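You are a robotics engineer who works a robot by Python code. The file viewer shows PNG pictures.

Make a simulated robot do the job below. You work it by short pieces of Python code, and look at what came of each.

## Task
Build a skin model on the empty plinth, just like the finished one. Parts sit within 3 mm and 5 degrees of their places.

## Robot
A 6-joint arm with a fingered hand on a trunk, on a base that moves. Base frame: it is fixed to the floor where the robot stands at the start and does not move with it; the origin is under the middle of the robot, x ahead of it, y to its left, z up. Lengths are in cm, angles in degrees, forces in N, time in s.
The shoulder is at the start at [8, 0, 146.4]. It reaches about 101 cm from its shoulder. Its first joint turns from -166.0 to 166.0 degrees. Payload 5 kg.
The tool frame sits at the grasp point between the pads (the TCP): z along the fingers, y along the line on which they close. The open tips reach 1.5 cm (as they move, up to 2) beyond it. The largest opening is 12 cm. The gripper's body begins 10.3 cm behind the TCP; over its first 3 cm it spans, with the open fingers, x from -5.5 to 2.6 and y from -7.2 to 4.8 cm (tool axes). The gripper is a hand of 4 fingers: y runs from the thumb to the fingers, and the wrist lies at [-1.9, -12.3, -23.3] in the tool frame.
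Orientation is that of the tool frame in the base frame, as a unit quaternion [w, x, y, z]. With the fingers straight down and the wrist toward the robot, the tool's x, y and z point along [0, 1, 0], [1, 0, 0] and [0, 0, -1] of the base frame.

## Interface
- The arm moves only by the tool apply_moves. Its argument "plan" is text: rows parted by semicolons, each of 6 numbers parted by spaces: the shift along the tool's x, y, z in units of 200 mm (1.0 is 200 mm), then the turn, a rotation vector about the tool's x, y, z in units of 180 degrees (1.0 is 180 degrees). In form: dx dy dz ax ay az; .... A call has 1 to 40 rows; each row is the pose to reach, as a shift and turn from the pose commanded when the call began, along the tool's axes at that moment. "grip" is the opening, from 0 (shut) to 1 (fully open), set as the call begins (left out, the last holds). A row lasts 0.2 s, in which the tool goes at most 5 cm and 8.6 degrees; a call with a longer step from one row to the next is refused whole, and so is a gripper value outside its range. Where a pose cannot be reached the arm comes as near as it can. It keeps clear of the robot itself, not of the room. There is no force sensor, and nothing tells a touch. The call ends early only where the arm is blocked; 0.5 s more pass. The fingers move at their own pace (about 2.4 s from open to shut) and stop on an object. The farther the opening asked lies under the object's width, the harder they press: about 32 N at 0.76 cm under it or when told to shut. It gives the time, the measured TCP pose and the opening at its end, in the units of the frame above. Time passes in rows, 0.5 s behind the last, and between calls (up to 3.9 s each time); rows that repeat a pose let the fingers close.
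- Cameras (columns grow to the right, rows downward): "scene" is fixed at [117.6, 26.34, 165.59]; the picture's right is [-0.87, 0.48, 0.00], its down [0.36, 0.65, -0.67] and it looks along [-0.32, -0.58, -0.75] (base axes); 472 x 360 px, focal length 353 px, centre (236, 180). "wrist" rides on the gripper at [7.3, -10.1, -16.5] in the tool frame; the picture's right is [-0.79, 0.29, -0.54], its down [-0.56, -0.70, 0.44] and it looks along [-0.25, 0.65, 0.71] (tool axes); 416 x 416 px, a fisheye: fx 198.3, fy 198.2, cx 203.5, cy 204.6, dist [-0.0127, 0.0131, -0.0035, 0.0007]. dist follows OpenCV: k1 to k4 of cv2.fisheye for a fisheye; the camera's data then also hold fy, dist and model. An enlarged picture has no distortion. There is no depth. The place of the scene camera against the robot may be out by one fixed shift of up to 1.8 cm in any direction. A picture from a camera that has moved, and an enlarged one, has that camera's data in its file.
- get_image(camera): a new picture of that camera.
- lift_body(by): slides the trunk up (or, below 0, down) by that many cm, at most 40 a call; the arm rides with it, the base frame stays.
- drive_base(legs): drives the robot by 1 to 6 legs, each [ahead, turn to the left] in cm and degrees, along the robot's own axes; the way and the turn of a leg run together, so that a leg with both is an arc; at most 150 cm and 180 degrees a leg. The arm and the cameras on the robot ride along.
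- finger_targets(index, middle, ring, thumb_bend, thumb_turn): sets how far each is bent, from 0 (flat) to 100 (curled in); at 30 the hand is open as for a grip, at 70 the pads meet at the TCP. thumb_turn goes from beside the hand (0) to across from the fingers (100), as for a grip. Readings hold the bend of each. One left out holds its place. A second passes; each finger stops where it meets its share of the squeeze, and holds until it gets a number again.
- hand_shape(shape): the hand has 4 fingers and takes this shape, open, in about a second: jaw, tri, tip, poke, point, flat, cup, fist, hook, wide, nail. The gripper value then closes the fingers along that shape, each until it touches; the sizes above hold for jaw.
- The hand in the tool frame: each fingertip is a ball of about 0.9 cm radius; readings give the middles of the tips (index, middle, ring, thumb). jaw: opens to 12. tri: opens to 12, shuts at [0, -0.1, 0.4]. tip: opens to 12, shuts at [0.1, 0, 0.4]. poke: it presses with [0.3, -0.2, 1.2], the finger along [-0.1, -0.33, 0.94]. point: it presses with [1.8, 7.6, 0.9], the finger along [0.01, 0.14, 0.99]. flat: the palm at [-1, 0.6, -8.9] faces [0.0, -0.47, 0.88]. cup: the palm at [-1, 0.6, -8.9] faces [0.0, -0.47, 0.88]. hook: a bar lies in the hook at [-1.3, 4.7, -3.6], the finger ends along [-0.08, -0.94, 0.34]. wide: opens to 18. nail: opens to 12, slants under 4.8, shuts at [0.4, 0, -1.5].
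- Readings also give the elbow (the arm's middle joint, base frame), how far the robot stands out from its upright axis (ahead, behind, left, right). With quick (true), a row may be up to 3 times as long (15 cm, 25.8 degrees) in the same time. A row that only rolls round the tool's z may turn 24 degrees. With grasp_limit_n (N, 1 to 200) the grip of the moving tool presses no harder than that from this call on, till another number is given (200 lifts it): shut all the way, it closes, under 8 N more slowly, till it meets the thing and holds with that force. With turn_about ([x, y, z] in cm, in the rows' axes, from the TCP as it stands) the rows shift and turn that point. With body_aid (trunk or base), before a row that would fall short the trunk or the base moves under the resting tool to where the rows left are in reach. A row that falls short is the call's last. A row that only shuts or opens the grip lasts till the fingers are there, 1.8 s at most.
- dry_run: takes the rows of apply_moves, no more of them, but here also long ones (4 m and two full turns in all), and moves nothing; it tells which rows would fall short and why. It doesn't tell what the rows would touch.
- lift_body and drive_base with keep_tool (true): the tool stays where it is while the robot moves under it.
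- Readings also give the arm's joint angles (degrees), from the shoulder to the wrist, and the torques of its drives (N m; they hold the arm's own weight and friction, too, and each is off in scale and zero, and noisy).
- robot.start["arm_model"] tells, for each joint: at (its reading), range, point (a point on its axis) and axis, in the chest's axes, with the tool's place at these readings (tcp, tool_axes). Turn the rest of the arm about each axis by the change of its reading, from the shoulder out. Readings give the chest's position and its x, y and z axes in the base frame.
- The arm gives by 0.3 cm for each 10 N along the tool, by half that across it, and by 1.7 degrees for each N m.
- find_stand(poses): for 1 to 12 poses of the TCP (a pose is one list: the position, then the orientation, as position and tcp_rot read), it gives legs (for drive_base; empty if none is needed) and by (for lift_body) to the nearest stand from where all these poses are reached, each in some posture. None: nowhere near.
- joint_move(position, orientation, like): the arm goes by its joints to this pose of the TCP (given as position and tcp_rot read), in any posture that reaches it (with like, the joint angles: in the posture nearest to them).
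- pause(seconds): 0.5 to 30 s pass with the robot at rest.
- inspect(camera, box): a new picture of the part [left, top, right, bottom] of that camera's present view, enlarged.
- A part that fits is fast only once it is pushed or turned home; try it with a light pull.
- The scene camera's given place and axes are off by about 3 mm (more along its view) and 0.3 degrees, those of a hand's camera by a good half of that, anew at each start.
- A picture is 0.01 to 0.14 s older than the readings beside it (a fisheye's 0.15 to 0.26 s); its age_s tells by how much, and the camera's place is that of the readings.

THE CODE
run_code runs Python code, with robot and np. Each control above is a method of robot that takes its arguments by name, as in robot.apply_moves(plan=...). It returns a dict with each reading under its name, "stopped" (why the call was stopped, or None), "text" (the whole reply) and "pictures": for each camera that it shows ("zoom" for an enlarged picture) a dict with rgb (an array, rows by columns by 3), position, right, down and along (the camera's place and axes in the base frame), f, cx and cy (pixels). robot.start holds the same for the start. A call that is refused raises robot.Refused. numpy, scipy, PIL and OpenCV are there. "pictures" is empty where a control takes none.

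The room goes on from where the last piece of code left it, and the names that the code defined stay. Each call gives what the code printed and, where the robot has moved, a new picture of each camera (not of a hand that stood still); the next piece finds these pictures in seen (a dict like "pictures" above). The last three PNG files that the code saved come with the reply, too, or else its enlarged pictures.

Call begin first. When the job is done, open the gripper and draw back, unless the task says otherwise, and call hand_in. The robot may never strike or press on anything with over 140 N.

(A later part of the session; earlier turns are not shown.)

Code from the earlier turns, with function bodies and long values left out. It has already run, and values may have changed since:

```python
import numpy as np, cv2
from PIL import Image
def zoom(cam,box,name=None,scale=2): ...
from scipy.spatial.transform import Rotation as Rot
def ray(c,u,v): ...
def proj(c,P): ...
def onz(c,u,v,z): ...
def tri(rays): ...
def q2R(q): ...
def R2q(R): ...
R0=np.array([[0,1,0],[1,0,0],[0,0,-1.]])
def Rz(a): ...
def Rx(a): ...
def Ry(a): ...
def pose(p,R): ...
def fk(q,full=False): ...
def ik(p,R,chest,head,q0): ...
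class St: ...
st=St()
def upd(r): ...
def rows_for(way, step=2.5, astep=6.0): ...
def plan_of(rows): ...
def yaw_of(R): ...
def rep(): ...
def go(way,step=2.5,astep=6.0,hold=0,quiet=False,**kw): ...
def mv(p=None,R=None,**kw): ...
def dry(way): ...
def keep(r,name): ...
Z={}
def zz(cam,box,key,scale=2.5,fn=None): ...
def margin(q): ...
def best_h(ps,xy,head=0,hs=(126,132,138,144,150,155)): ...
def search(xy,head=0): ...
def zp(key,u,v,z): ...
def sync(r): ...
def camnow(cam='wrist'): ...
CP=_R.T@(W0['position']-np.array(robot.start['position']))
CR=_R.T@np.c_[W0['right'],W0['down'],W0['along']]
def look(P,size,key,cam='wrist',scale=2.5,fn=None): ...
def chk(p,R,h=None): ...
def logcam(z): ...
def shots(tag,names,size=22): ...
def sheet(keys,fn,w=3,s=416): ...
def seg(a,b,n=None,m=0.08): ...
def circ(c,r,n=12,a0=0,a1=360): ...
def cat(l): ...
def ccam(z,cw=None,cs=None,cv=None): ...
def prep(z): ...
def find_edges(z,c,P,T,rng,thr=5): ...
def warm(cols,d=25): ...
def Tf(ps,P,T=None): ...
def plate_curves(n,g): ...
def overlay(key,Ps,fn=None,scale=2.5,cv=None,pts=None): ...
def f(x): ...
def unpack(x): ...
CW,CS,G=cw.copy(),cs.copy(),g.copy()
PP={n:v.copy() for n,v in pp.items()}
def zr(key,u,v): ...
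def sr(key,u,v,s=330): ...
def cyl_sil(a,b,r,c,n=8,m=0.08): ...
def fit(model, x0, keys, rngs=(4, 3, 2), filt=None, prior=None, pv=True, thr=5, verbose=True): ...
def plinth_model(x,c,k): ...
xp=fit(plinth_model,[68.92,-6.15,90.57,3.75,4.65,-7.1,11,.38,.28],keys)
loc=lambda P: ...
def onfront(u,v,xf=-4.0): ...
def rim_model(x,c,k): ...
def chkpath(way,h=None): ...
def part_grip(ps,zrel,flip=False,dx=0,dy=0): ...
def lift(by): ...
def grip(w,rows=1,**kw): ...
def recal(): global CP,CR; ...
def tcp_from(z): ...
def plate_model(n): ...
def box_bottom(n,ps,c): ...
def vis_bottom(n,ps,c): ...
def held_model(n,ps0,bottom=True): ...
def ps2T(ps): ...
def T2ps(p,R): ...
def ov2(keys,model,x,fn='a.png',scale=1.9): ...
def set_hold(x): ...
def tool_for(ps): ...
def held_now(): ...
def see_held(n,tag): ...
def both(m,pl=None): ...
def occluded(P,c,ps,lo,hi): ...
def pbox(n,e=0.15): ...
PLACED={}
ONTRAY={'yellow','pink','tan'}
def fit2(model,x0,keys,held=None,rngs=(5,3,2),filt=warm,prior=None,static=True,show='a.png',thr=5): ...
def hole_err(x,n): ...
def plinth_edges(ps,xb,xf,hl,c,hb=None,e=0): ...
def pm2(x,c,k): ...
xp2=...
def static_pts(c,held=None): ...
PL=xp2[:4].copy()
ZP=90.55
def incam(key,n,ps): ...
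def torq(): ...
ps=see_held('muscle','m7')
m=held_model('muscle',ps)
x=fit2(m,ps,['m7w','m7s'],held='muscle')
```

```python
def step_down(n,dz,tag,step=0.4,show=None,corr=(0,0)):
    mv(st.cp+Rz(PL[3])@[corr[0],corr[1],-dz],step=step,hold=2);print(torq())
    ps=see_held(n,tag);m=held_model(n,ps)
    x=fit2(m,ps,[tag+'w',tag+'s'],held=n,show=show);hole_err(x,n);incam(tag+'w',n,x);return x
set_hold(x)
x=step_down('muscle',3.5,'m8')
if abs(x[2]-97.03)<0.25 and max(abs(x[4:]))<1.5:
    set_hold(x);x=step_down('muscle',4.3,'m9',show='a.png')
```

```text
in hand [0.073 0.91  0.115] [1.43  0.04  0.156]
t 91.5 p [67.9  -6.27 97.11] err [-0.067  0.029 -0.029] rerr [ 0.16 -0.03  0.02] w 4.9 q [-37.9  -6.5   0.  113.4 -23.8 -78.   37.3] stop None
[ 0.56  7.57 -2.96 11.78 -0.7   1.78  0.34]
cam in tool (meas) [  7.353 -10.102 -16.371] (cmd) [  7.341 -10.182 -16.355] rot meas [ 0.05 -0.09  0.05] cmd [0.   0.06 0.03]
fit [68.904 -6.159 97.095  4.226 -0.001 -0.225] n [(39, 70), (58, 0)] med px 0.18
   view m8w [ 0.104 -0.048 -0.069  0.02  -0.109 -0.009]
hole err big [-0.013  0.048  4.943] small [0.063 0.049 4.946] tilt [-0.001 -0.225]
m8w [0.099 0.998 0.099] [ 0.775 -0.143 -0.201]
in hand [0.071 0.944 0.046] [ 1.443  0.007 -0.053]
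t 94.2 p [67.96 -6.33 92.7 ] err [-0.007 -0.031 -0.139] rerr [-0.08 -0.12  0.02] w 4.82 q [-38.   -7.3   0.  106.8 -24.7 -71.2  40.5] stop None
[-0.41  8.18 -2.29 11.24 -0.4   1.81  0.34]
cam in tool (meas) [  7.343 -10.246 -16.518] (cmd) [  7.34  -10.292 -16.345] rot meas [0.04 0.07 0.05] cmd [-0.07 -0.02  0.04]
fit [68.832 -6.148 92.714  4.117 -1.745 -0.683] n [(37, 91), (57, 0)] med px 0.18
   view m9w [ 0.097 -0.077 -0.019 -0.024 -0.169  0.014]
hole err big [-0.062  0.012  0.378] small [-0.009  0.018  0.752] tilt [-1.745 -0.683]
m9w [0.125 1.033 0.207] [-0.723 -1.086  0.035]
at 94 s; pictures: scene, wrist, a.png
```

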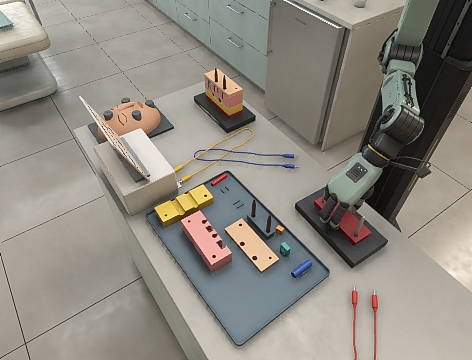

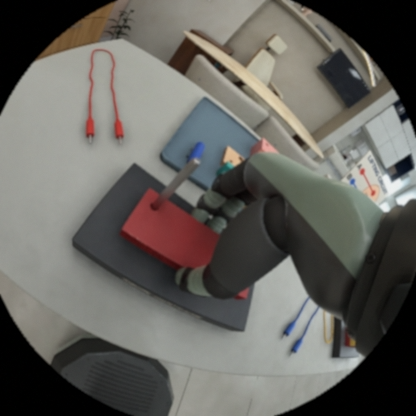

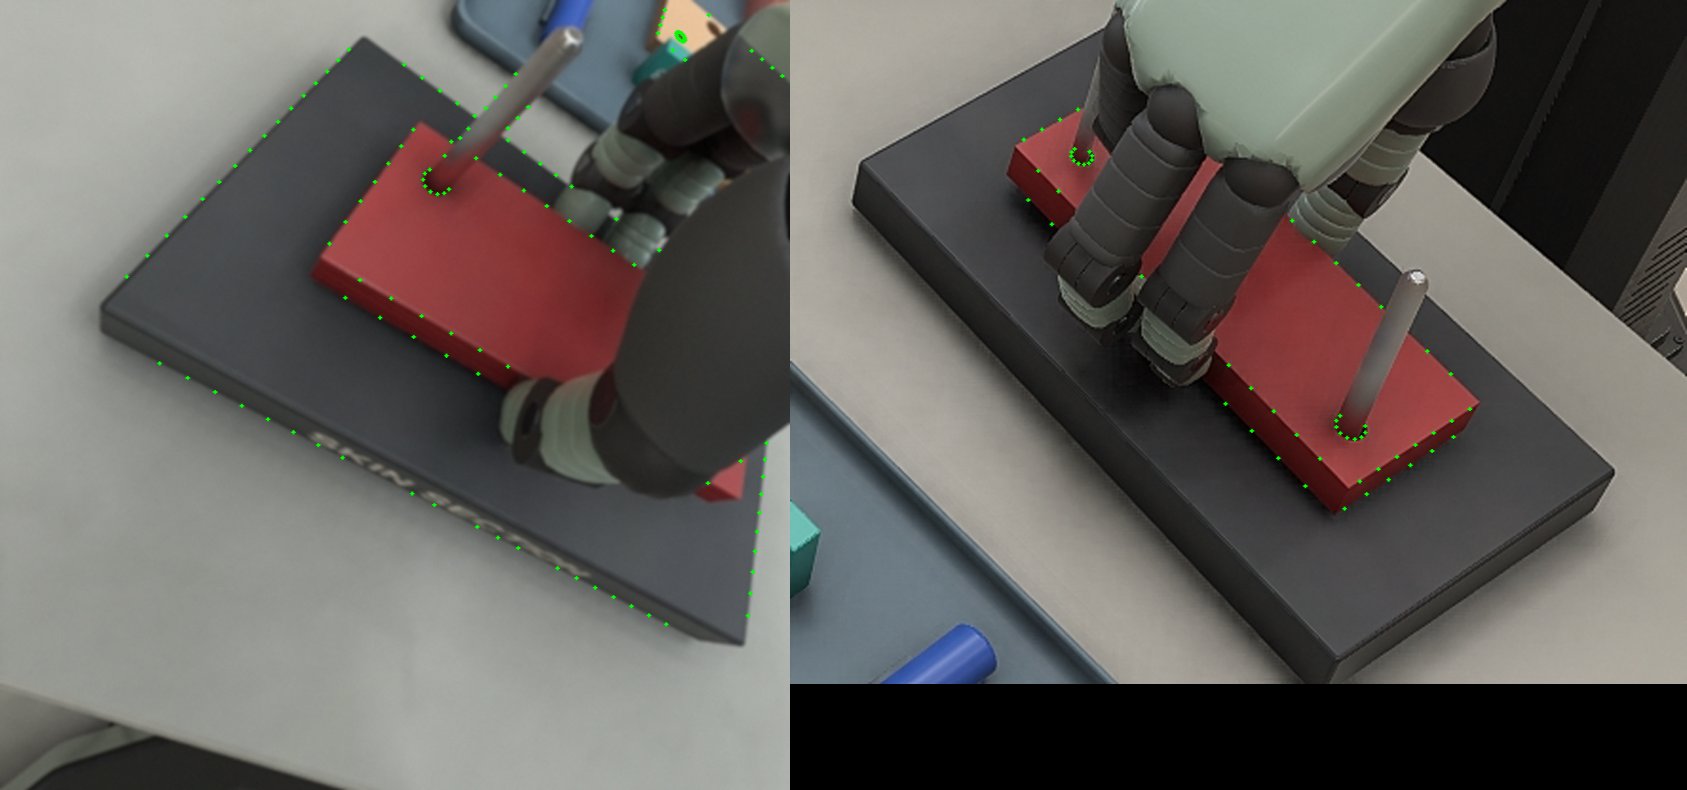

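```python
mv(st.cp-[0,0,0.5],step=0.2,hold=2)
grip(7.2,rows=2)
mv(st.cp+[0,0,12],step=1.5)
mv([72,-13,110],Rz(4)@R0,hold=3)
look(Tf(PL,np.array([-1.2,0,2.])),24,'m10w',fn='tmp.jpg');look(Tf(PL,np.array([-1.2,0,2.])),22,'m10s',cam='scene',fn='tmp.jpg')
ps=np.r_[PL[:2],ZP+1.6,PL[3],0,0];m=held_model('muscle',ps)
x=fit2(m,ps,['m10w','m10s'],held='muscle');hole_err(x,'muscle')
```

```text
t 95.3 p [67.98 -6.26 92.31] err [ 0.013  0.039 -0.029] rerr [-0.01 -0.04  0.02] w 4.82 q [-37.9  -7.3   0.  106.  -24.8 -70.4  40.8] stop None
w 7.25 tips [[1.19, 4.43, 0.47], [-1.07, 4.43, 0.52], [-3.25, -0.75, -6.58], [-0.02, -4.65, 0.44]] bend [46.0, 46.0, 95.0, 46.0, 99.0]
t 98.9 p [ 67.92  -6.26 104.25] err [-0.047  0.039 -0.089] rerr [ 0.16 -0.03  0.1 ] w 7.26 q [-37.8  -3.6   0.  123.1 -23.2 -89.4  32.2] stop None
t 100.3 p [ 71.9  -12.8  109.89] err [-0.1   0.2  -0.11] rerr [ 0.01 -0.16  0.13] w 7.26 q [-23.1  -0.6   0.  130.6 -14.3 -95.2  18.3] stop None
fit [68.823 -6.161 92.19   3.892  0.04  -0.349] n [(67, 129), (77, 0)] med px 0.14
   view m10w [ 0.155 -0.007 -0.007 -0.04  -0.016 -0.054]
hole err big [-0.054  0.054  0.041] small [-0.049  0.054  0.038] tilt [ 0.04  -0.349]
at 100 s; pictures: scene, wrist, a.png
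```

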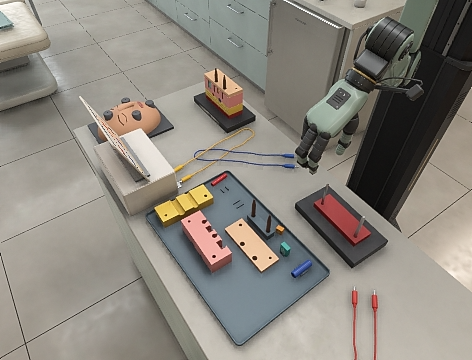

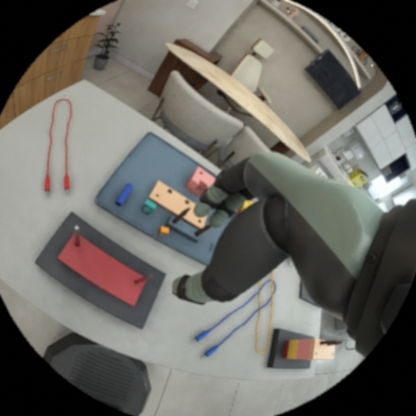

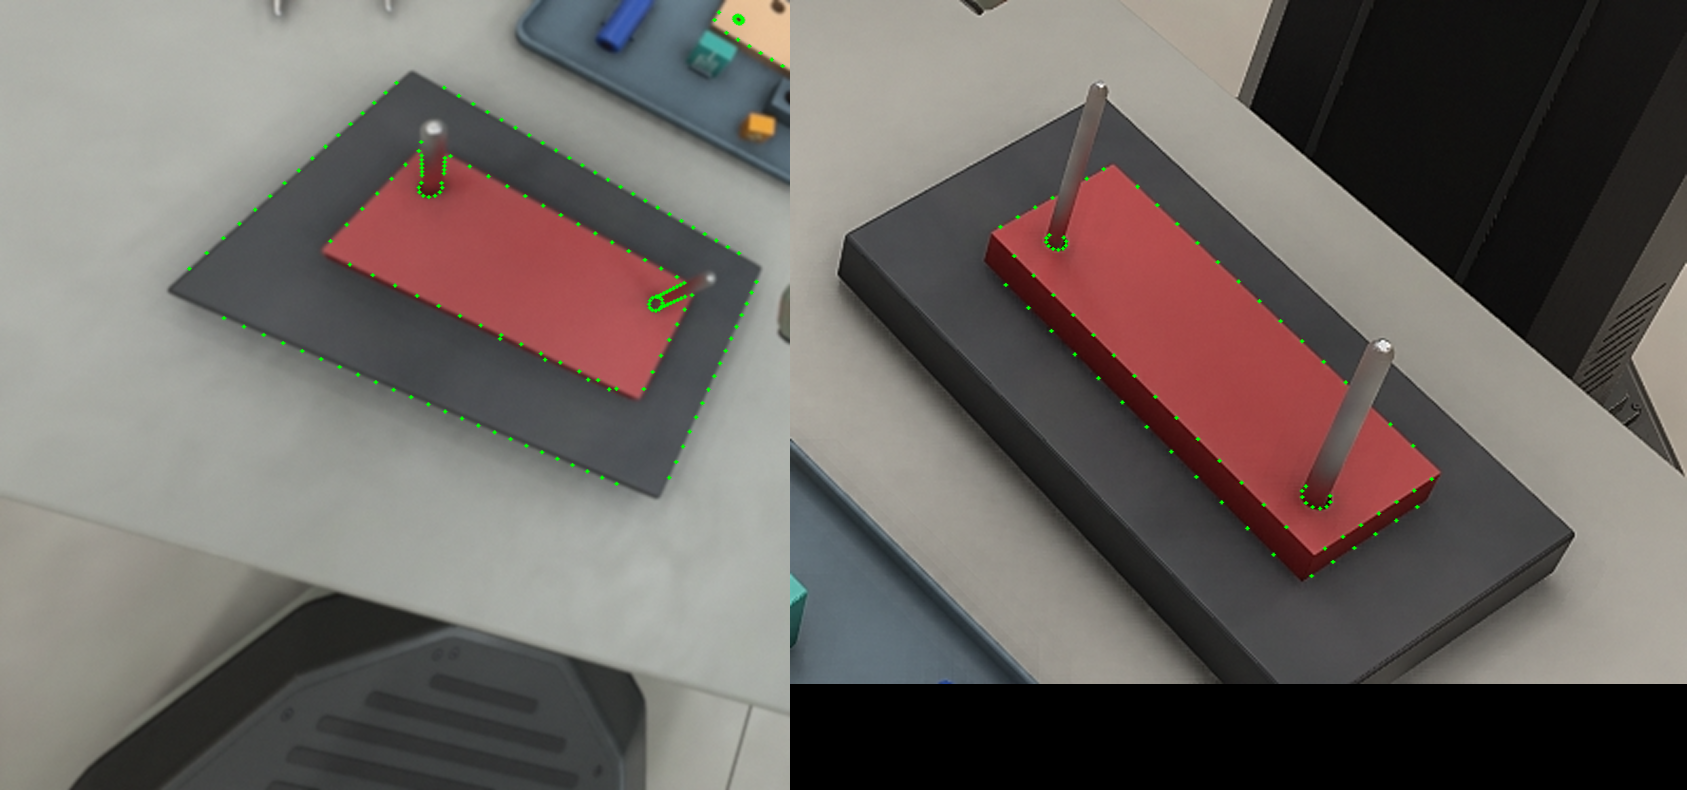

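```python
PLACED['muscle']=x.copy();ZP=90.58;PL[2]=ZP
way=[([84,-14,106],Rz(-40)@R0)];chkpath(way)
go(way,grip=6.4/12,hold=3);print(st.r['fingertips'])
def profile(key,fn):
    look(st.p+[0,0,6],20,key,cam='scene',fn='tmp.jpg');z=Z[key];c=ccam(z)
    s=45;ys=np.arange(-10,10,1/s);zs=np.arange(-16,4,1/s);Y,Zz=np.meshgrid(ys,zs);P=st.p+np.c_[0*Y.ravel(),Y.ravel(),Zz.ravel()]@st.R.T
    uv=proj(c,P).astype(np.float32)-.5;im=cv2.remap(z['rgb'],uv[:,0].reshape(Y.shape),uv[:,1].reshape(Y.shape),cv2.INTER_CUBIC)
    for a in range(-10,10):
        cv2.line(im,(int((a+10)*s),0),(int((a+10)*s),900),(255,255,0) if a%5==0 else (90,140,255),1);cv2.putText(im,str(a),(int((a+10)*s)+2,12),0,.4,(255,0,0))
    for a in range(-16,4):
        cv2.line(im,(0,int((a+16)*s)),(900,int((a+16)*s)),(255,255,0) if a%5==0 else (90,140,255),1);cv2.putText(im,str(a),(2,int((a+16)*s)-2),0,.4,(255,0,0))
    Image.fromarray(im).save(fn)
profile('prof','a.png')
zz('scene',[70,85,190,220],'S_box',2.5)
```

```text
path margin 15.0 err 0.0 end q [ -24.   17.    0.  100.  -35. -100.   58.]
t 102.6 p [ 83.93 -14.01 105.87] err [-0.07 -0.01 -0.13] rerr [ 0.3  -0.11 -0.1 ] w 6.47 q [-24.1  17.2   0.   99.6 -34.7 -99.8  58.1] stop None
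[[1.24, 4.14, 0.45], [-1.18, 4.14, 0.55], [-3.34, -0.81, -6.51], [-0.08, -4.26, 0.35]]
at 103 s; pictures: scene, wrist, a.png, S_box.png
```

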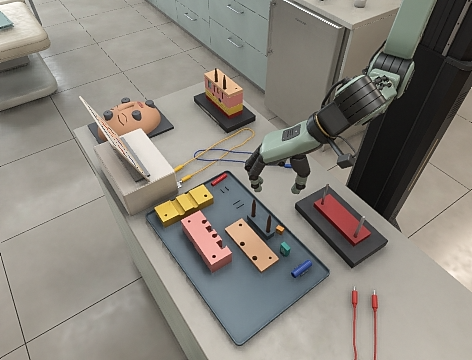

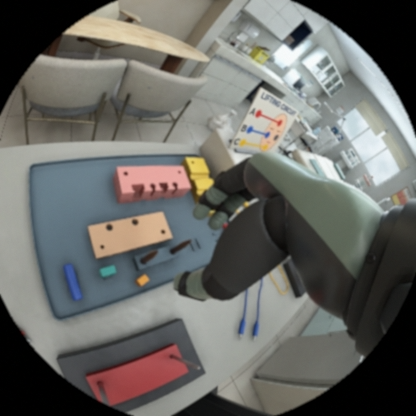

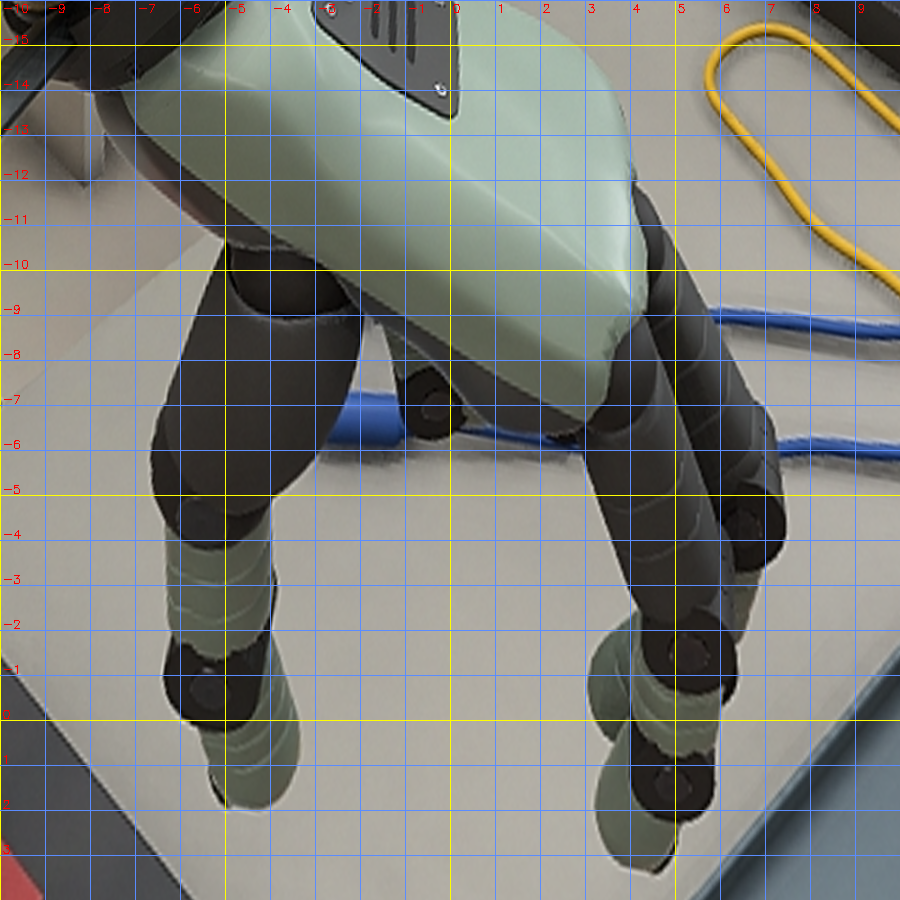

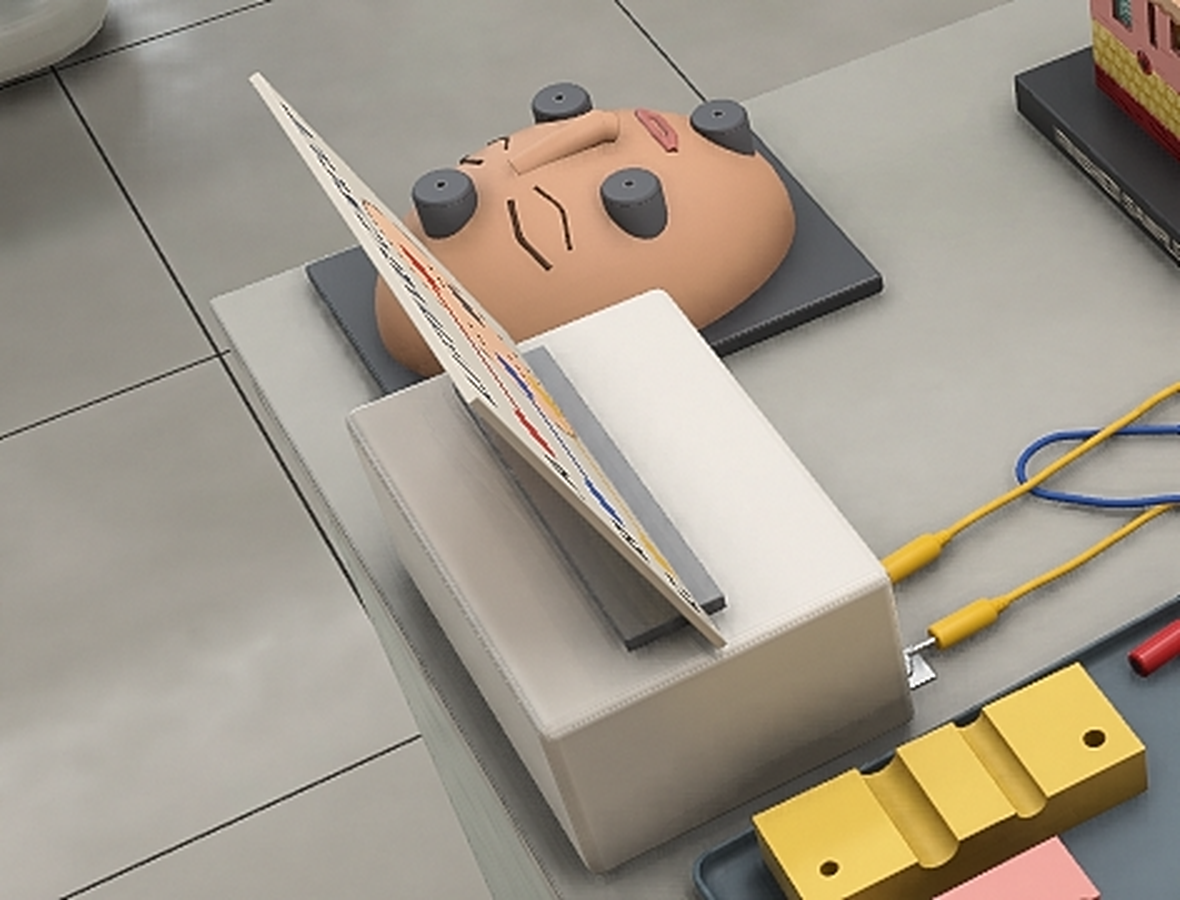

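```python
for uv in ((603,873),(913,718)): print('box foot',zp('S_box',*uv,88.2))
print('box top near corner',tri([zr('S_box',888,580),zr('w2b',688,575)]))
print('box foot',tri([zr('S_box',912,718),zr('w2b',583,692)]))
print('sign low',tri([zr('S_box',724,645),zr('w2b',778,417)]))
for uv in ((553,738),(888,580)): print('box top',zp('S_box',*uv,97.2))
for uv in ((320,1025),(480,735),(600,545),(650,465)): print('rim',zp('w2b',*uv,89.45))
print(Tf(PP['yellow'],np.array([[-4,0,0],[1.6,0,0.]])),Tf(PP['pink'],np.array([[-4,-7.5,0],[1.6,-7.5,0.]])))
o,d=zr('S_box',472,402);print('sign top',o+d*(-38.7-o[1])/d[1])
look([101,-35,91],22,'y0')
```

```text
box foot [114.545 -35.845  88.2  ]
box foot [100.311 -37.351  88.2  ]
box top near corner (array([100.314, -37.372,  96.931]), [0.055, 0.055])
box foot (array([100.329, -37.404,  88.143]), [0.014, 0.014])
sign low (array([107.38 , -36.571,  97.624]), [0.037, 0.037])
box top [114.56 -35.57  97.2 ]
box top [100.355 -37.062  97.2  ]
rim [ 85.568 -37.172  89.45 ]
rim [ 95.869 -35.577  89.45 ]
rim [104.802 -34.663  89.45 ]
rim [109.169 -34.199  89.45 ]
[[101.145 -33.839  91.175]
 [100.721 -28.255  91.175]] [[ 98.696 -25.548  92.583]
 [104.275 -25.06   92.583]]
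sign top [113.094 -38.7   111.203]
at 103 s; pictures: y0.png
```

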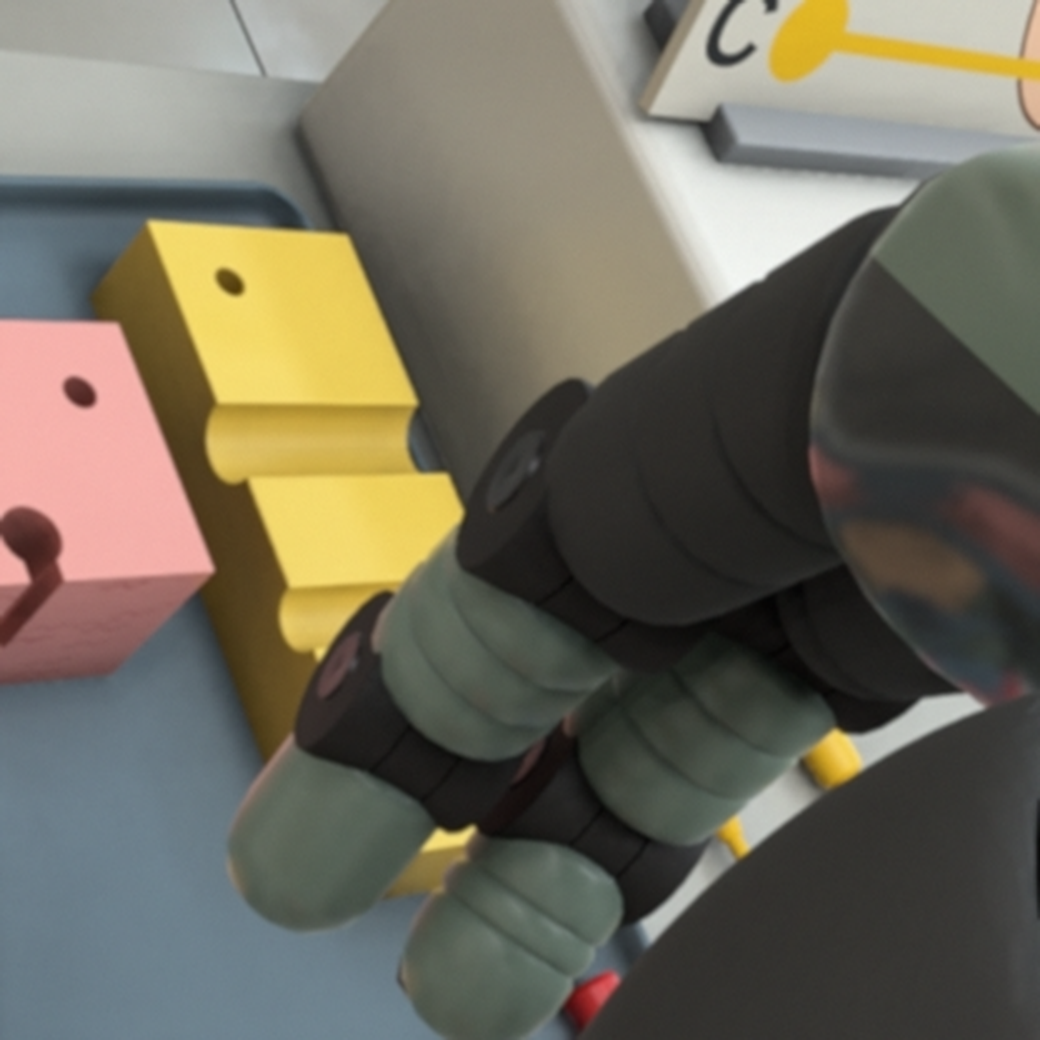

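```python
pg,Rg=part_grip(PP['yellow'],0,flip=True,dy=4.6);pg[2]=91.1;print(pg,yaw_of(Rg))
dest=np.array([97.5,1.5,91.175,95.]);pd,Rd=part_grip(dest,0,flip=True,dy=4.6);pd[2]=91.1
for h in (126,130,134,138,142,146,150):
    print(h,chk(pg,Rg,h),chk(pg+[0,0,9],Rg,h)[1:],chk(pd,Rd,h),chk(pd+[0,0,9],Rd,h)[1:])
```

```text
[ 96.346 -31.395  91.1  ] -85.6549450192253
126 (array([  -6.,   44.,    0.,   76.,  -43., -115.,   75.]), np.float64(1.28), np.float64(0.0)) (np.float64(4.34), np.float64(0.0)) (array([ -31.,   67.,    0.,   30.,  -35., -115.,  111.]), np.float64(0.51), np.float64(0.0)) (np.float64(1.41), np.float64(0.0))
130 (array([  -6.,   43.,    0.,   73.,  -41., -114.,   78.]), np.float64(0.0), np.float64(0.8)) (np.float64(3.08), np.float64(0.0)) (array([ -31.,   64.,    0.,   31.,  -34., -112.,  113.]), np.float64(0.0), np.float64(3.0)) (np.float64(1.35), np.float64(0.0))
134 (array([  -6.,   41.,    0.,   69.,  -40., -110.,   82.]), np.float64(0.0), np.float64(4.8)) (np.float64(1.66), np.float64(0.0)) (array([ -31.,   68.,    0.,   15.,  -32., -103.,  120.]), np.float64(0.0), np.float64(6.7)) (np.float64(0.74), np.float64(0.0))
138 (array([  -6.,   40.,    0.,   65.,  -38., -106.,   86.]), np.float64(0.0), np.float64(9.2)) (np.float64(0.06), np.float64(0.0)) (array([-31.,  66.,   0.,  12., -31., -97., 122.]), np.float64(0.67), np.float64(5.0)) (np.float64(0.0), np.float64(1.6))
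142 (array([  -6.,   39.,    0.,   60.,  -38., -101.,   90.]), np.float64(0.0), np.float64(14.1)) (np.float64(0.0), np.float64(3.8)) (array([-31.,  64.,   0.,  12., -31., -92., 124.]), np.float64(1.49), np.float64(5.0)) (np.float64(0.0), np.float64(8.8))
146 (array([ -6.,  39.,   0.,  53., -37., -96.,  94.]), np.float64(0.0), np.float64(19.5)) (np.float64(0.0), np.float64(8.1)) (array([-31.,  61.,   0.,  12., -31., -88., 126.]), np.float64(2.43), np.float64(5.0)) (np.float64(0.49), np.float64(5.0))
150 (array([ -6.,  41.,   0.,  43., -37., -89.,  99.]), np.float64(0.0), np.float64(20.7)) (np.float64(0.0), np.float64(12.8)) (array([-31.,  58.,   0.,  12., -31., -83., 127.]), np.float64(3.51), np.float64(5.0)) (np.float64(1.27), np.float64(5.0))
at 103 s; pictures: none, as the robot has not moved
```

```python
def bestm(p,R,hs=(122,126,130,134,138,142,146,150,155),dz=(0,5)):
    out=[]
    for h in hs:
        ms=[]
        for d in dz:
            ch=st.chest.copy();ch[2]=h;q,e=ik(np.array(p)+[0,0,d],R,ch,st.head,[0,40,0,60,0,-90,-yaw_of(R)]);ms.append(margin(q) if e<0.05 else -e)
        out.append(min(ms))
    i=int(np.argmax(out));return hs[i],round(float(out[i]),1)
for c,yaw in (((97.5,0),95),((97.5,-1),95),((97.5,0),105),((98,-1),110),((98,-2),100),((98,-3),95)):
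    o=np.array([*c,91.175])+Rz(yaw)@[1.2,0,0];dest=np.r_[o,yaw]
    print(c,yaw,bestm(*part_grip(dest,0,flip=True,dy=4.6)),bestm(*part_grip(dest,-0.5,dy=0.35)),Tf(dest,np.array([[-4,7.5,0],[1.6,7.5,0],[-4,-7.5,0],[1.6,-7.5,0.]]))[:,:2].round(1).tolist())
print(Tf(PP['tan'],np.array([[-4,-7.5,0],[1.6,-7.5,0.]])),Tf(PP['pink'],np.array([[-4,7.5,0],[1.6,7.5,0.]])))
```

```text
(97.5, 0) 95 (134, 0.6) (130, 18.3) [[90.3, -3.4], [89.8, 2.1], [105.2, -2.1], [104.7, 3.4]]
(97.5, -1) 95 (138, -0.2) (130, 17.3) [[90.3, -4.4], [89.8, 1.1], [105.2, -3.1], [104.7, 2.4]]
(97.5, 0) 105 (142, 7.8) (126, 13.8) [[91.0, -4.6], [89.5, 0.8], [105.5, -0.8], [104.0, 4.6]]
(98, -1) 110 (142, 10.9) (122, 8.6) [[91.9, -6.2], [90.0, -0.9], [106.0, -1.1], [104.1, 4.2]]
(98, -2) 100 (138, 4.1) (130, 15.3) [[91.1, -6.1], [90.1, -0.5], [105.9, -3.5], [104.9, 2.1]]
(98, -3) 95 (138, 3.3) (134, 16.5) [[90.8, -6.4], [90.3, -0.9], [105.7, -5.1], [105.2, 0.4]]
[[92.849 -4.372 89.569]
 [87.299 -5.123 89.569]] [[ 97.389 -10.605  92.583]
 [102.968 -10.117  92.583]]
at 103 s; pictures: none, as the robot has not moved
```

```python
way=[([90,-24,110],Rz(-65)@R0),([pg[0],pg[1],111],Rg)]
if chkpath(way):
    go(way,hold=1); lift(-14.5)
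    mv([pg[0],pg[1],94],Rg,step=1,hold=3);print(st.r['fingertips'],st.chest)
    logcam(look([98,-31,91],20,'y1'));look([98,-32,92],18,'y1s',cam='scene')
```

```text
path margin 5.9 err 0.0 end q [  -6.   41.    0.   68.  -39. -109.   83.]
t 105.2 p [ 96.14 -31.34 110.83] err [-0.206  0.055 -0.17 ] rerr [ 0.01 -0.23 -0.1 ] w 6.47 q [  -5.7   40.6    0.    68.7  -39.2 -109.1   83.3] stop None
t 107.6 p [ 96.19 -31.25  96.45] err [-0.156  0.145 -0.05 ] rerr [ 0.01 -0.23  0.01] w 6.47 q [  -5.7   40.6    0.    68.7  -39.2 -109.1   83.3] stop None
t 108.9 p [ 96.2  -31.31  94.01] err [-0.146  0.085  0.01 ] rerr [ 0.12 -0.22  0.01] w 6.47 q [  -5.6   39.8    0.    66.   -38.5 -106.3   85.6] stop None
[[1.24, 4.14, 0.45], [-1.18, 4.14, 0.55], [-3.34, -0.81, -6.51], [-0.08, -4.26, 0.35]] [ 23.7  -31.73 140.58]
cam in tool (meas) [  7.3   -10.2   -16.362] (cmd) [  7.092 -10.268 -16.42 ] rot meas [ 0.07 -0.08  0.13] cmd [0.18 0.15 0.12]
at 109 s; pictures: scene, wrist, y1.png, y1s.png
```

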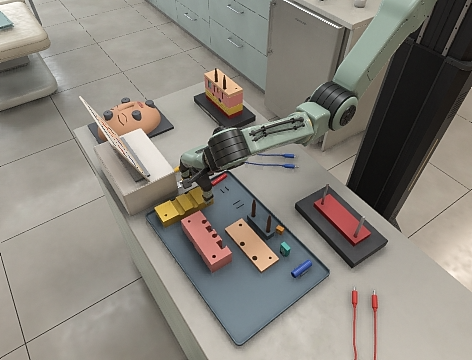

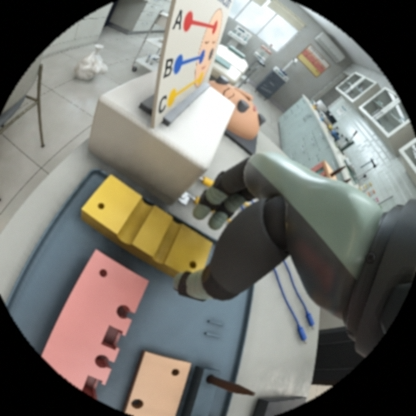

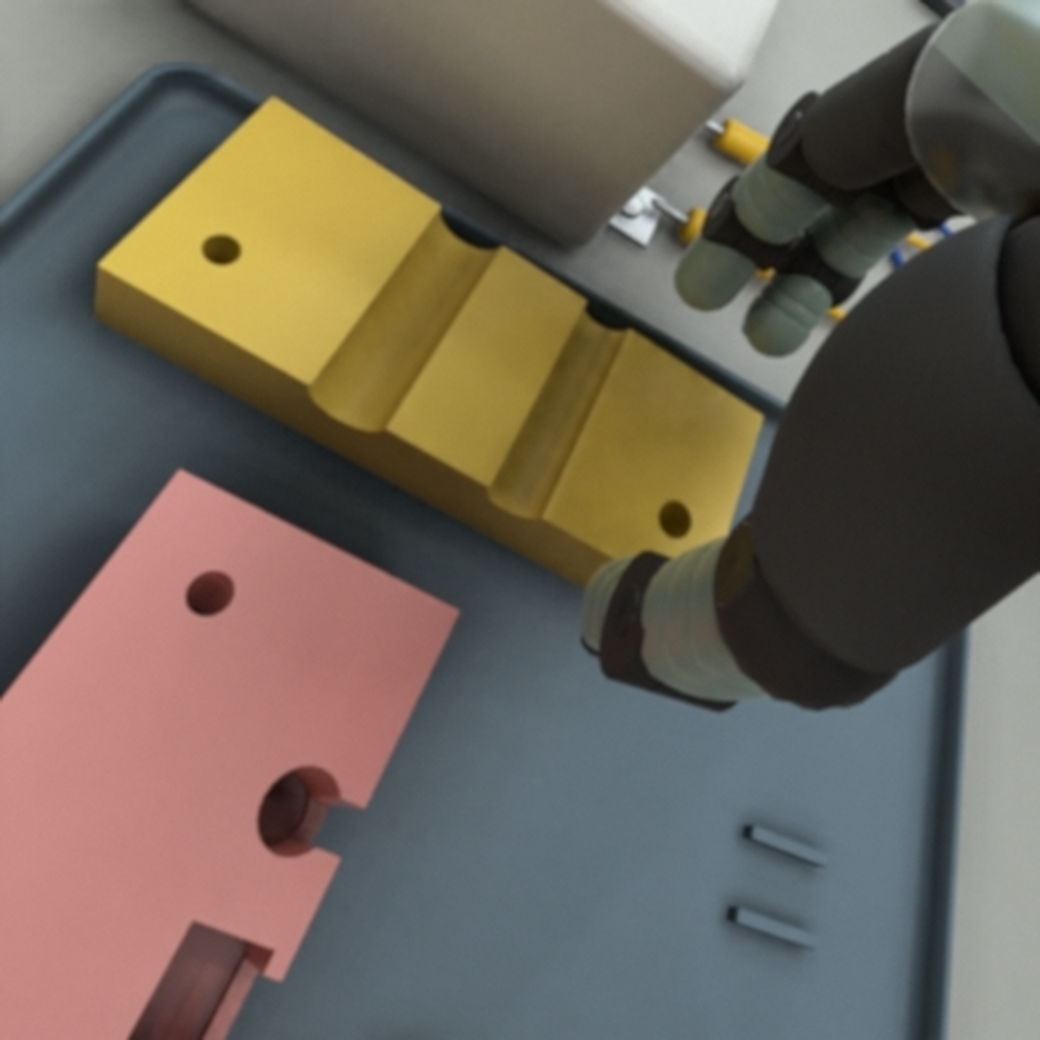

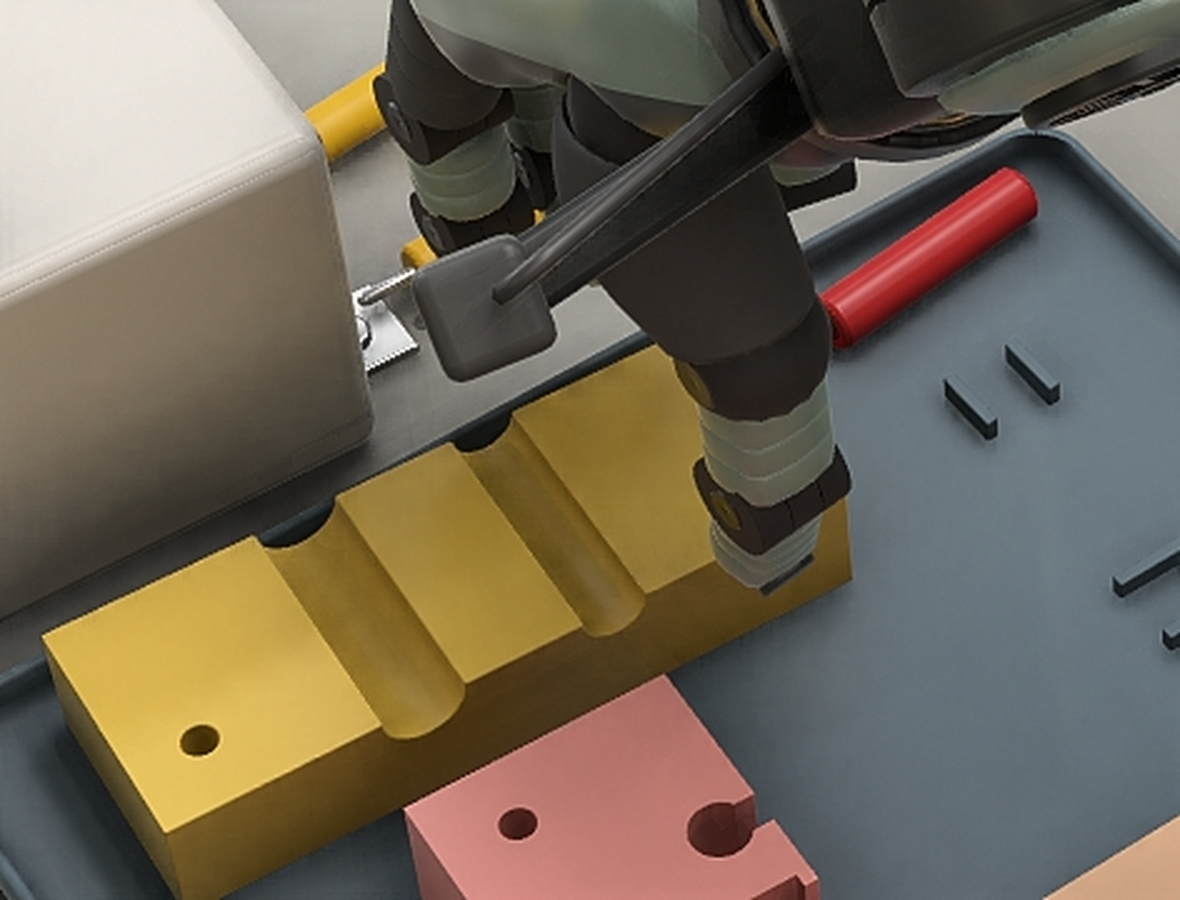

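```python
mv([pg[0]+0.15,pg[1]-0.05,91.05],Rg,step=0.6,hold=2)
r=grip(0,rows=3,grasp_limit_n=28);rep()
mv(st.cp+[0,0,1.6],step=0.4,hold=3);print(st.r['fingertips'],st.r['width'])
ONTRAY.discard('yellow')
logcam(look([98,-31,91],22,'y2w',fn='tmp.jpg'));look([100,-31,92],20,'y2s',cam='scene',fn='tmp.jpg')
ps=np.r_[PP['yellow']+[0,0,1.5,0],0,0];m=held_model('yellow',ps)
x=fit2(m,ps,['y2w','y2s'],held='yellow',rngs=(8,5,3,2))
```

```text
t 110.4 p [ 96.3  -31.29  90.73] err [-0.196  0.155 -0.32 ] rerr [ 0.01 -0.23  0.01] w 6.47 q [  -5.6   39.2    0.    61.8  -37.8 -102.6   88.6] stop None
w 4.71 tips [[1.06, 3.34, 0.51], [-1.26, 3.41, 0.48], [-3.32, -0.81, -7.25], [0.0, -3.51, 0.2]] bend [53.0, 54.0, 99.0, 55.0, 100.0]
t 111.9 p [ 96.32 -31.27  90.69] err [-0.176  0.175 -0.36 ] rerr [ 0.01 -0.23  0.01] w 4.71 q [  -5.6   39.2    0.    61.8  -37.8 -102.6   88.5] stop None
t 113.5 p [ 96.41 -31.27  92.42] err [-0.086  0.175 -0.23 ] rerr [-0.01  0.34  0.01] w 4.68 q [  -5.6   39.8    0.    63.5  -38.1 -104.7   86.8] stop None
[[1.06, 3.34, 0.51], [-1.26, 3.41, 0.48], [-3.32, -0.62, -7.81], [0.0, -3.51, 0.2]] 4.68
cam in tool (meas) [  7.021 -10.132 -16.59 ] (cmd) [  7.046 -10.311 -16.32 ] rot meas [0.1  0.14 0.03] cmd [ 0.12 -0.2   0.02]
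fit [ 100.925  -29.719   92.606 -266.629   -0.353    3.142] n [(57, 33), (51, 0)] med px 0.15
   view y2w [-0.055 -0.022 -0.007  0.139  0.015 -0.008]
at 114 s; pictures: scene, wrist, a.png
```

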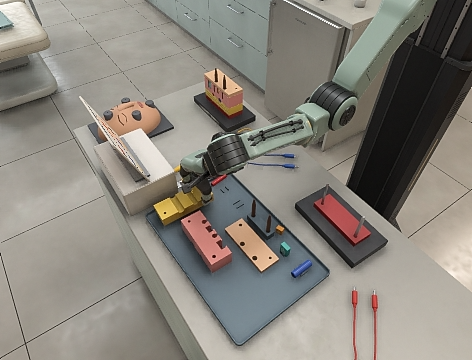

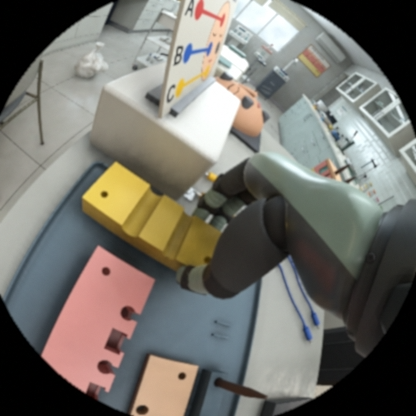

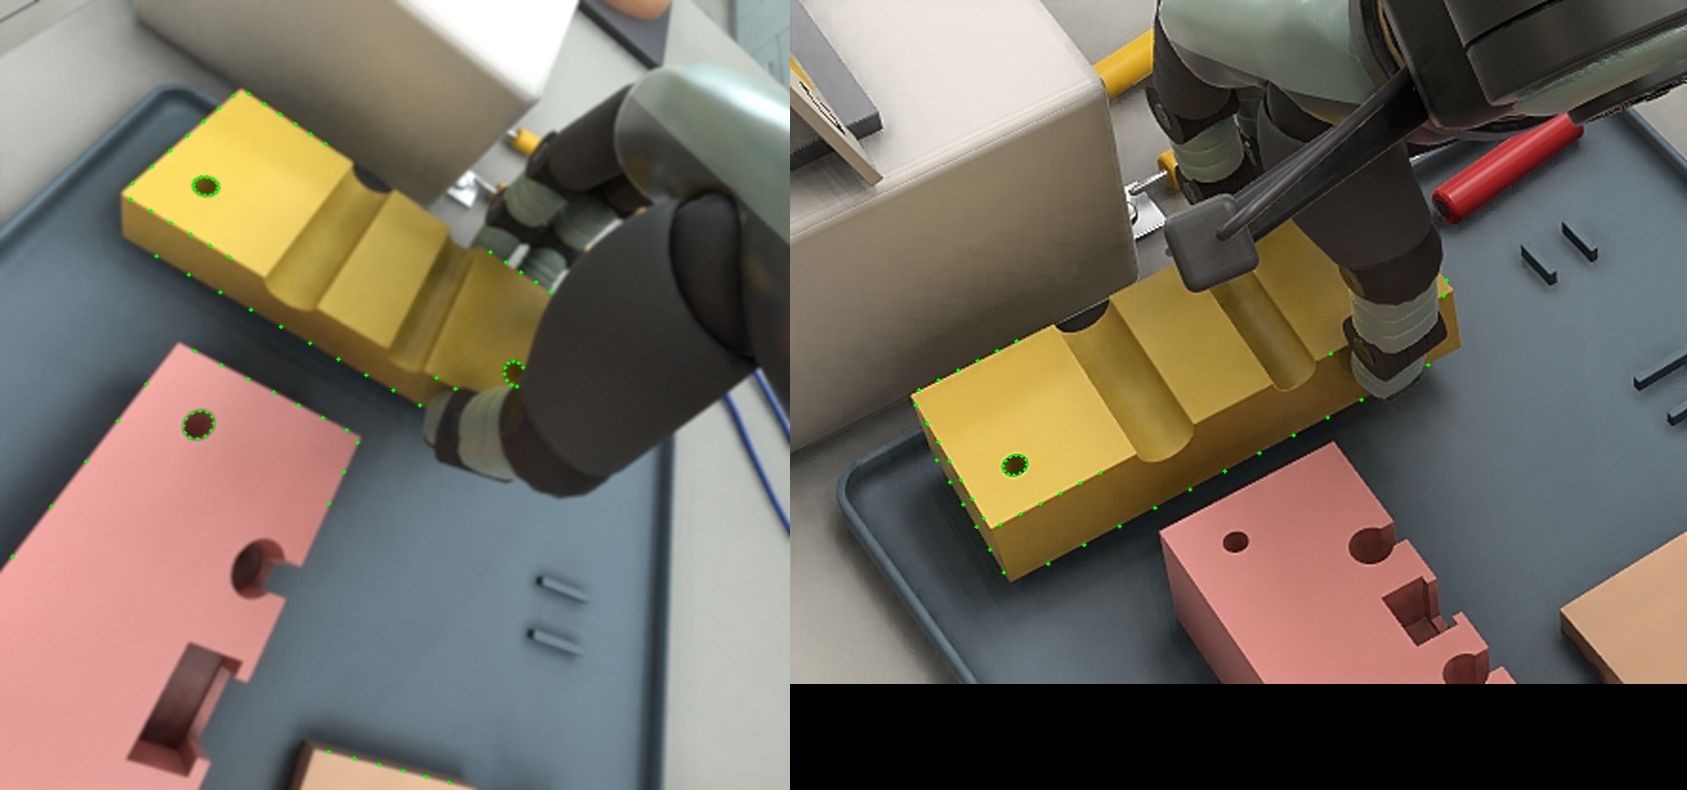

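```python
set_hold(x)
mv(st.cp+[0,0,2],step=0.6);lift(4)
o=np.array([97.5,1.5,91.175])+Rz(103)@[1.2,0,0];dest=np.r_[o,103]
pd,Rd=part_grip(dest,0,flip=True,dy=4.6);pd[2]=st.cp[2];print(pd)
way=[([94.5,-15,pd[2]],Rz(-79)@R0),(pd,Rd)]
if chkpath(way):
    go(way,step=1.5,hold=3)
    ps=held_now();logcam(look(ps[:3]-[0,2,3],24,'y3w',fn='tmp.jpg'));look(ps[:3]-[0,0,3],24,'y3s',cam='scene',fn='tmp.jpg')
    m=held_model('yellow',ps);x=fit2(m,ps,['y3w','y3s'],held='yellow',rngs=(8,5,3,2))
```

```text
in hand [ 4.547 -1.386  0.044] [ -0.219   4.935 178.949]
t 114.7 p [ 96.35 -31.2   94.45] err [-0.146  0.245 -0.2  ] rerr [-0.01  0.34  0.01] w 4.68 q [  -5.6   40.4    0.    65.8  -38.6 -106.9   85. ] stop None
t 115.8 p [ 96.34 -31.12  98.53] err [-0.156  0.325 -0.12 ] rerr [-0.02  0.46  0.01] w 4.68 q [  -5.6   40.4    0.    66.1  -38.7 -107.2   84.8] stop None
[93.018  0.465 98.65 ]
path margin 5.4 err 0.0 end q [ -32.   61.    0.   25.  -34. -101.  112.]
t 121.1 p [92.86  0.58 98.43] err [-0.158  0.115 -0.22 ] rerr [ 0.24 -0.09 -0.03] w 4.69 q [ -32.1   60.2    0.    26.7  -33.9 -101.7  111.6] stop None
cam in tool (meas) [  7.305 -10.17  -16.564] (cmd) [  7.141 -10.251 -16.4  ] rot meas [-0.   -0.1  -0.01] cmd [0.21 0.04 0.02]
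fit [ 97.173   2.778  98.421 101.995  -0.819   3.943] n [(59, 71), (65, 0)] med px 0.19
   view y3w [ 0.037  0.024  0.104 -0.089 -0.007 -0.049]
at 121 s; pictures: scene, wrist, a.png
```

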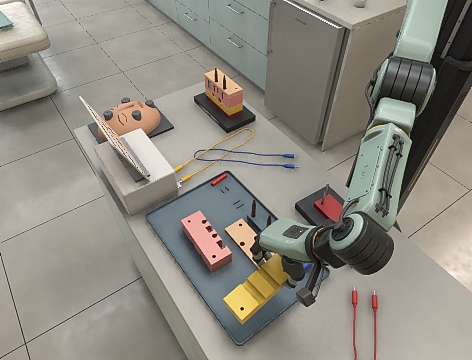

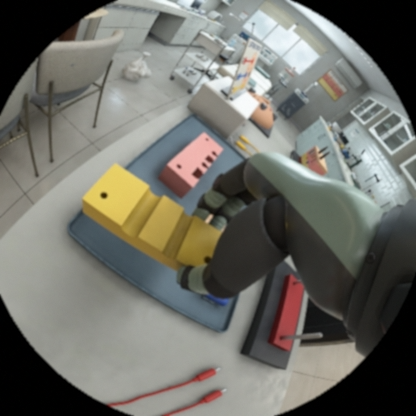

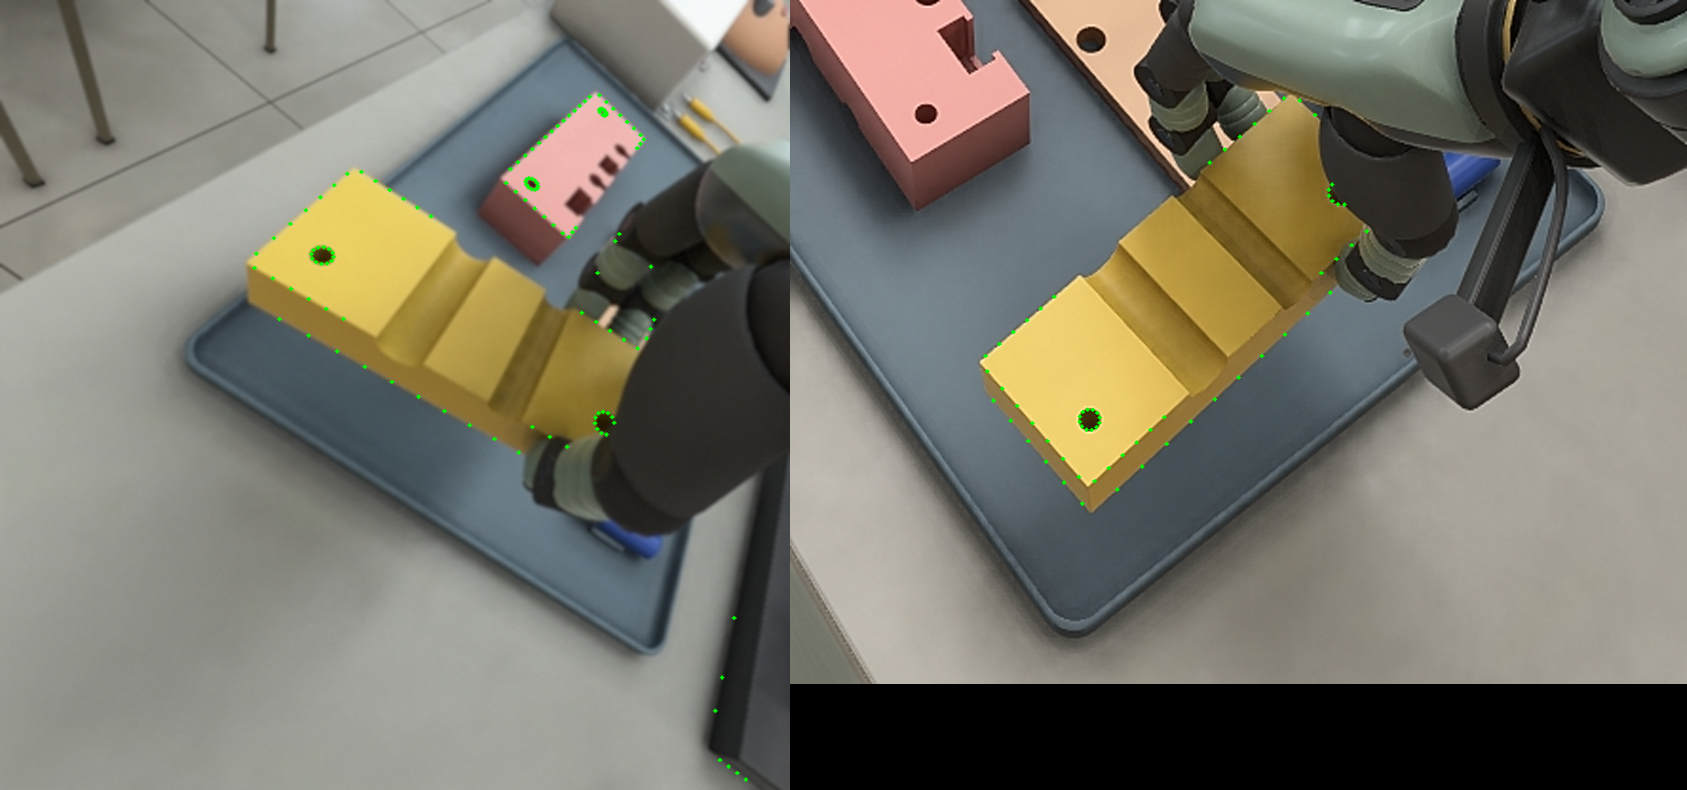

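```python
lift(-6.0)
mv(st.cp-[0,0,1.5],step=0.3,hold=2)
grip(6.5,rows=2)
lift(8)
look([97.3,2,90],24,'y4w',fn='tmp.jpg');look([97.3,2,90],22,'y4s',cam='scene',fn='tmp.jpg')
ps=np.r_[97.17,2.78,91.175,102,0,0];m=held_model('yellow',ps);x=fit2(m,ps,['y4w','y4s'],held='yellow',rngs=(8,5,3,2))
```

```text
t 122.8 p [92.84  0.64 92.57] err [-0.178  0.175 -0.08 ] rerr [ 0.24 -0.09 -0.03] w 4.69 q [ -32.1   60.7    0.    25.3  -33.8 -100.9  112.2] stop None
t 124.5 p [92.81  0.38 91.14] err [-0.208 -0.085 -0.01 ] rerr [ 0.25 -0.2  -0.03] w 4.64 q [-32.1  62.1   0.   19.7 -33.5 -97.3 114.6] stop None
w 6.53 tips [[1.19, 4.19, 0.56], [-1.12, 4.24, 0.54], [-3.34, -0.8, -6.59], [-0.03, -4.37, 0.21]] bend [48.0, 48.0, 95.0, 49.0, 100.0]
t 127.7 p [92.9   0.53 98.91] err [-0.118  0.065 -0.24 ] rerr [ 0.25 -0.2  -0.03] w 6.52 q [-32.1  63.5   0.   16.3 -33.4 -95.6 115.7] stop None
fit [ 97.047   2.834  91.144 102.775  -0.55   -0.117] n [(69, 68), (78, 0)] med px 0.25
   view y4w [ 0.028  0.035  0.021  0.014 -0.01  -0.036]
at 128 s; pictures: scene, wrist, a.png
```

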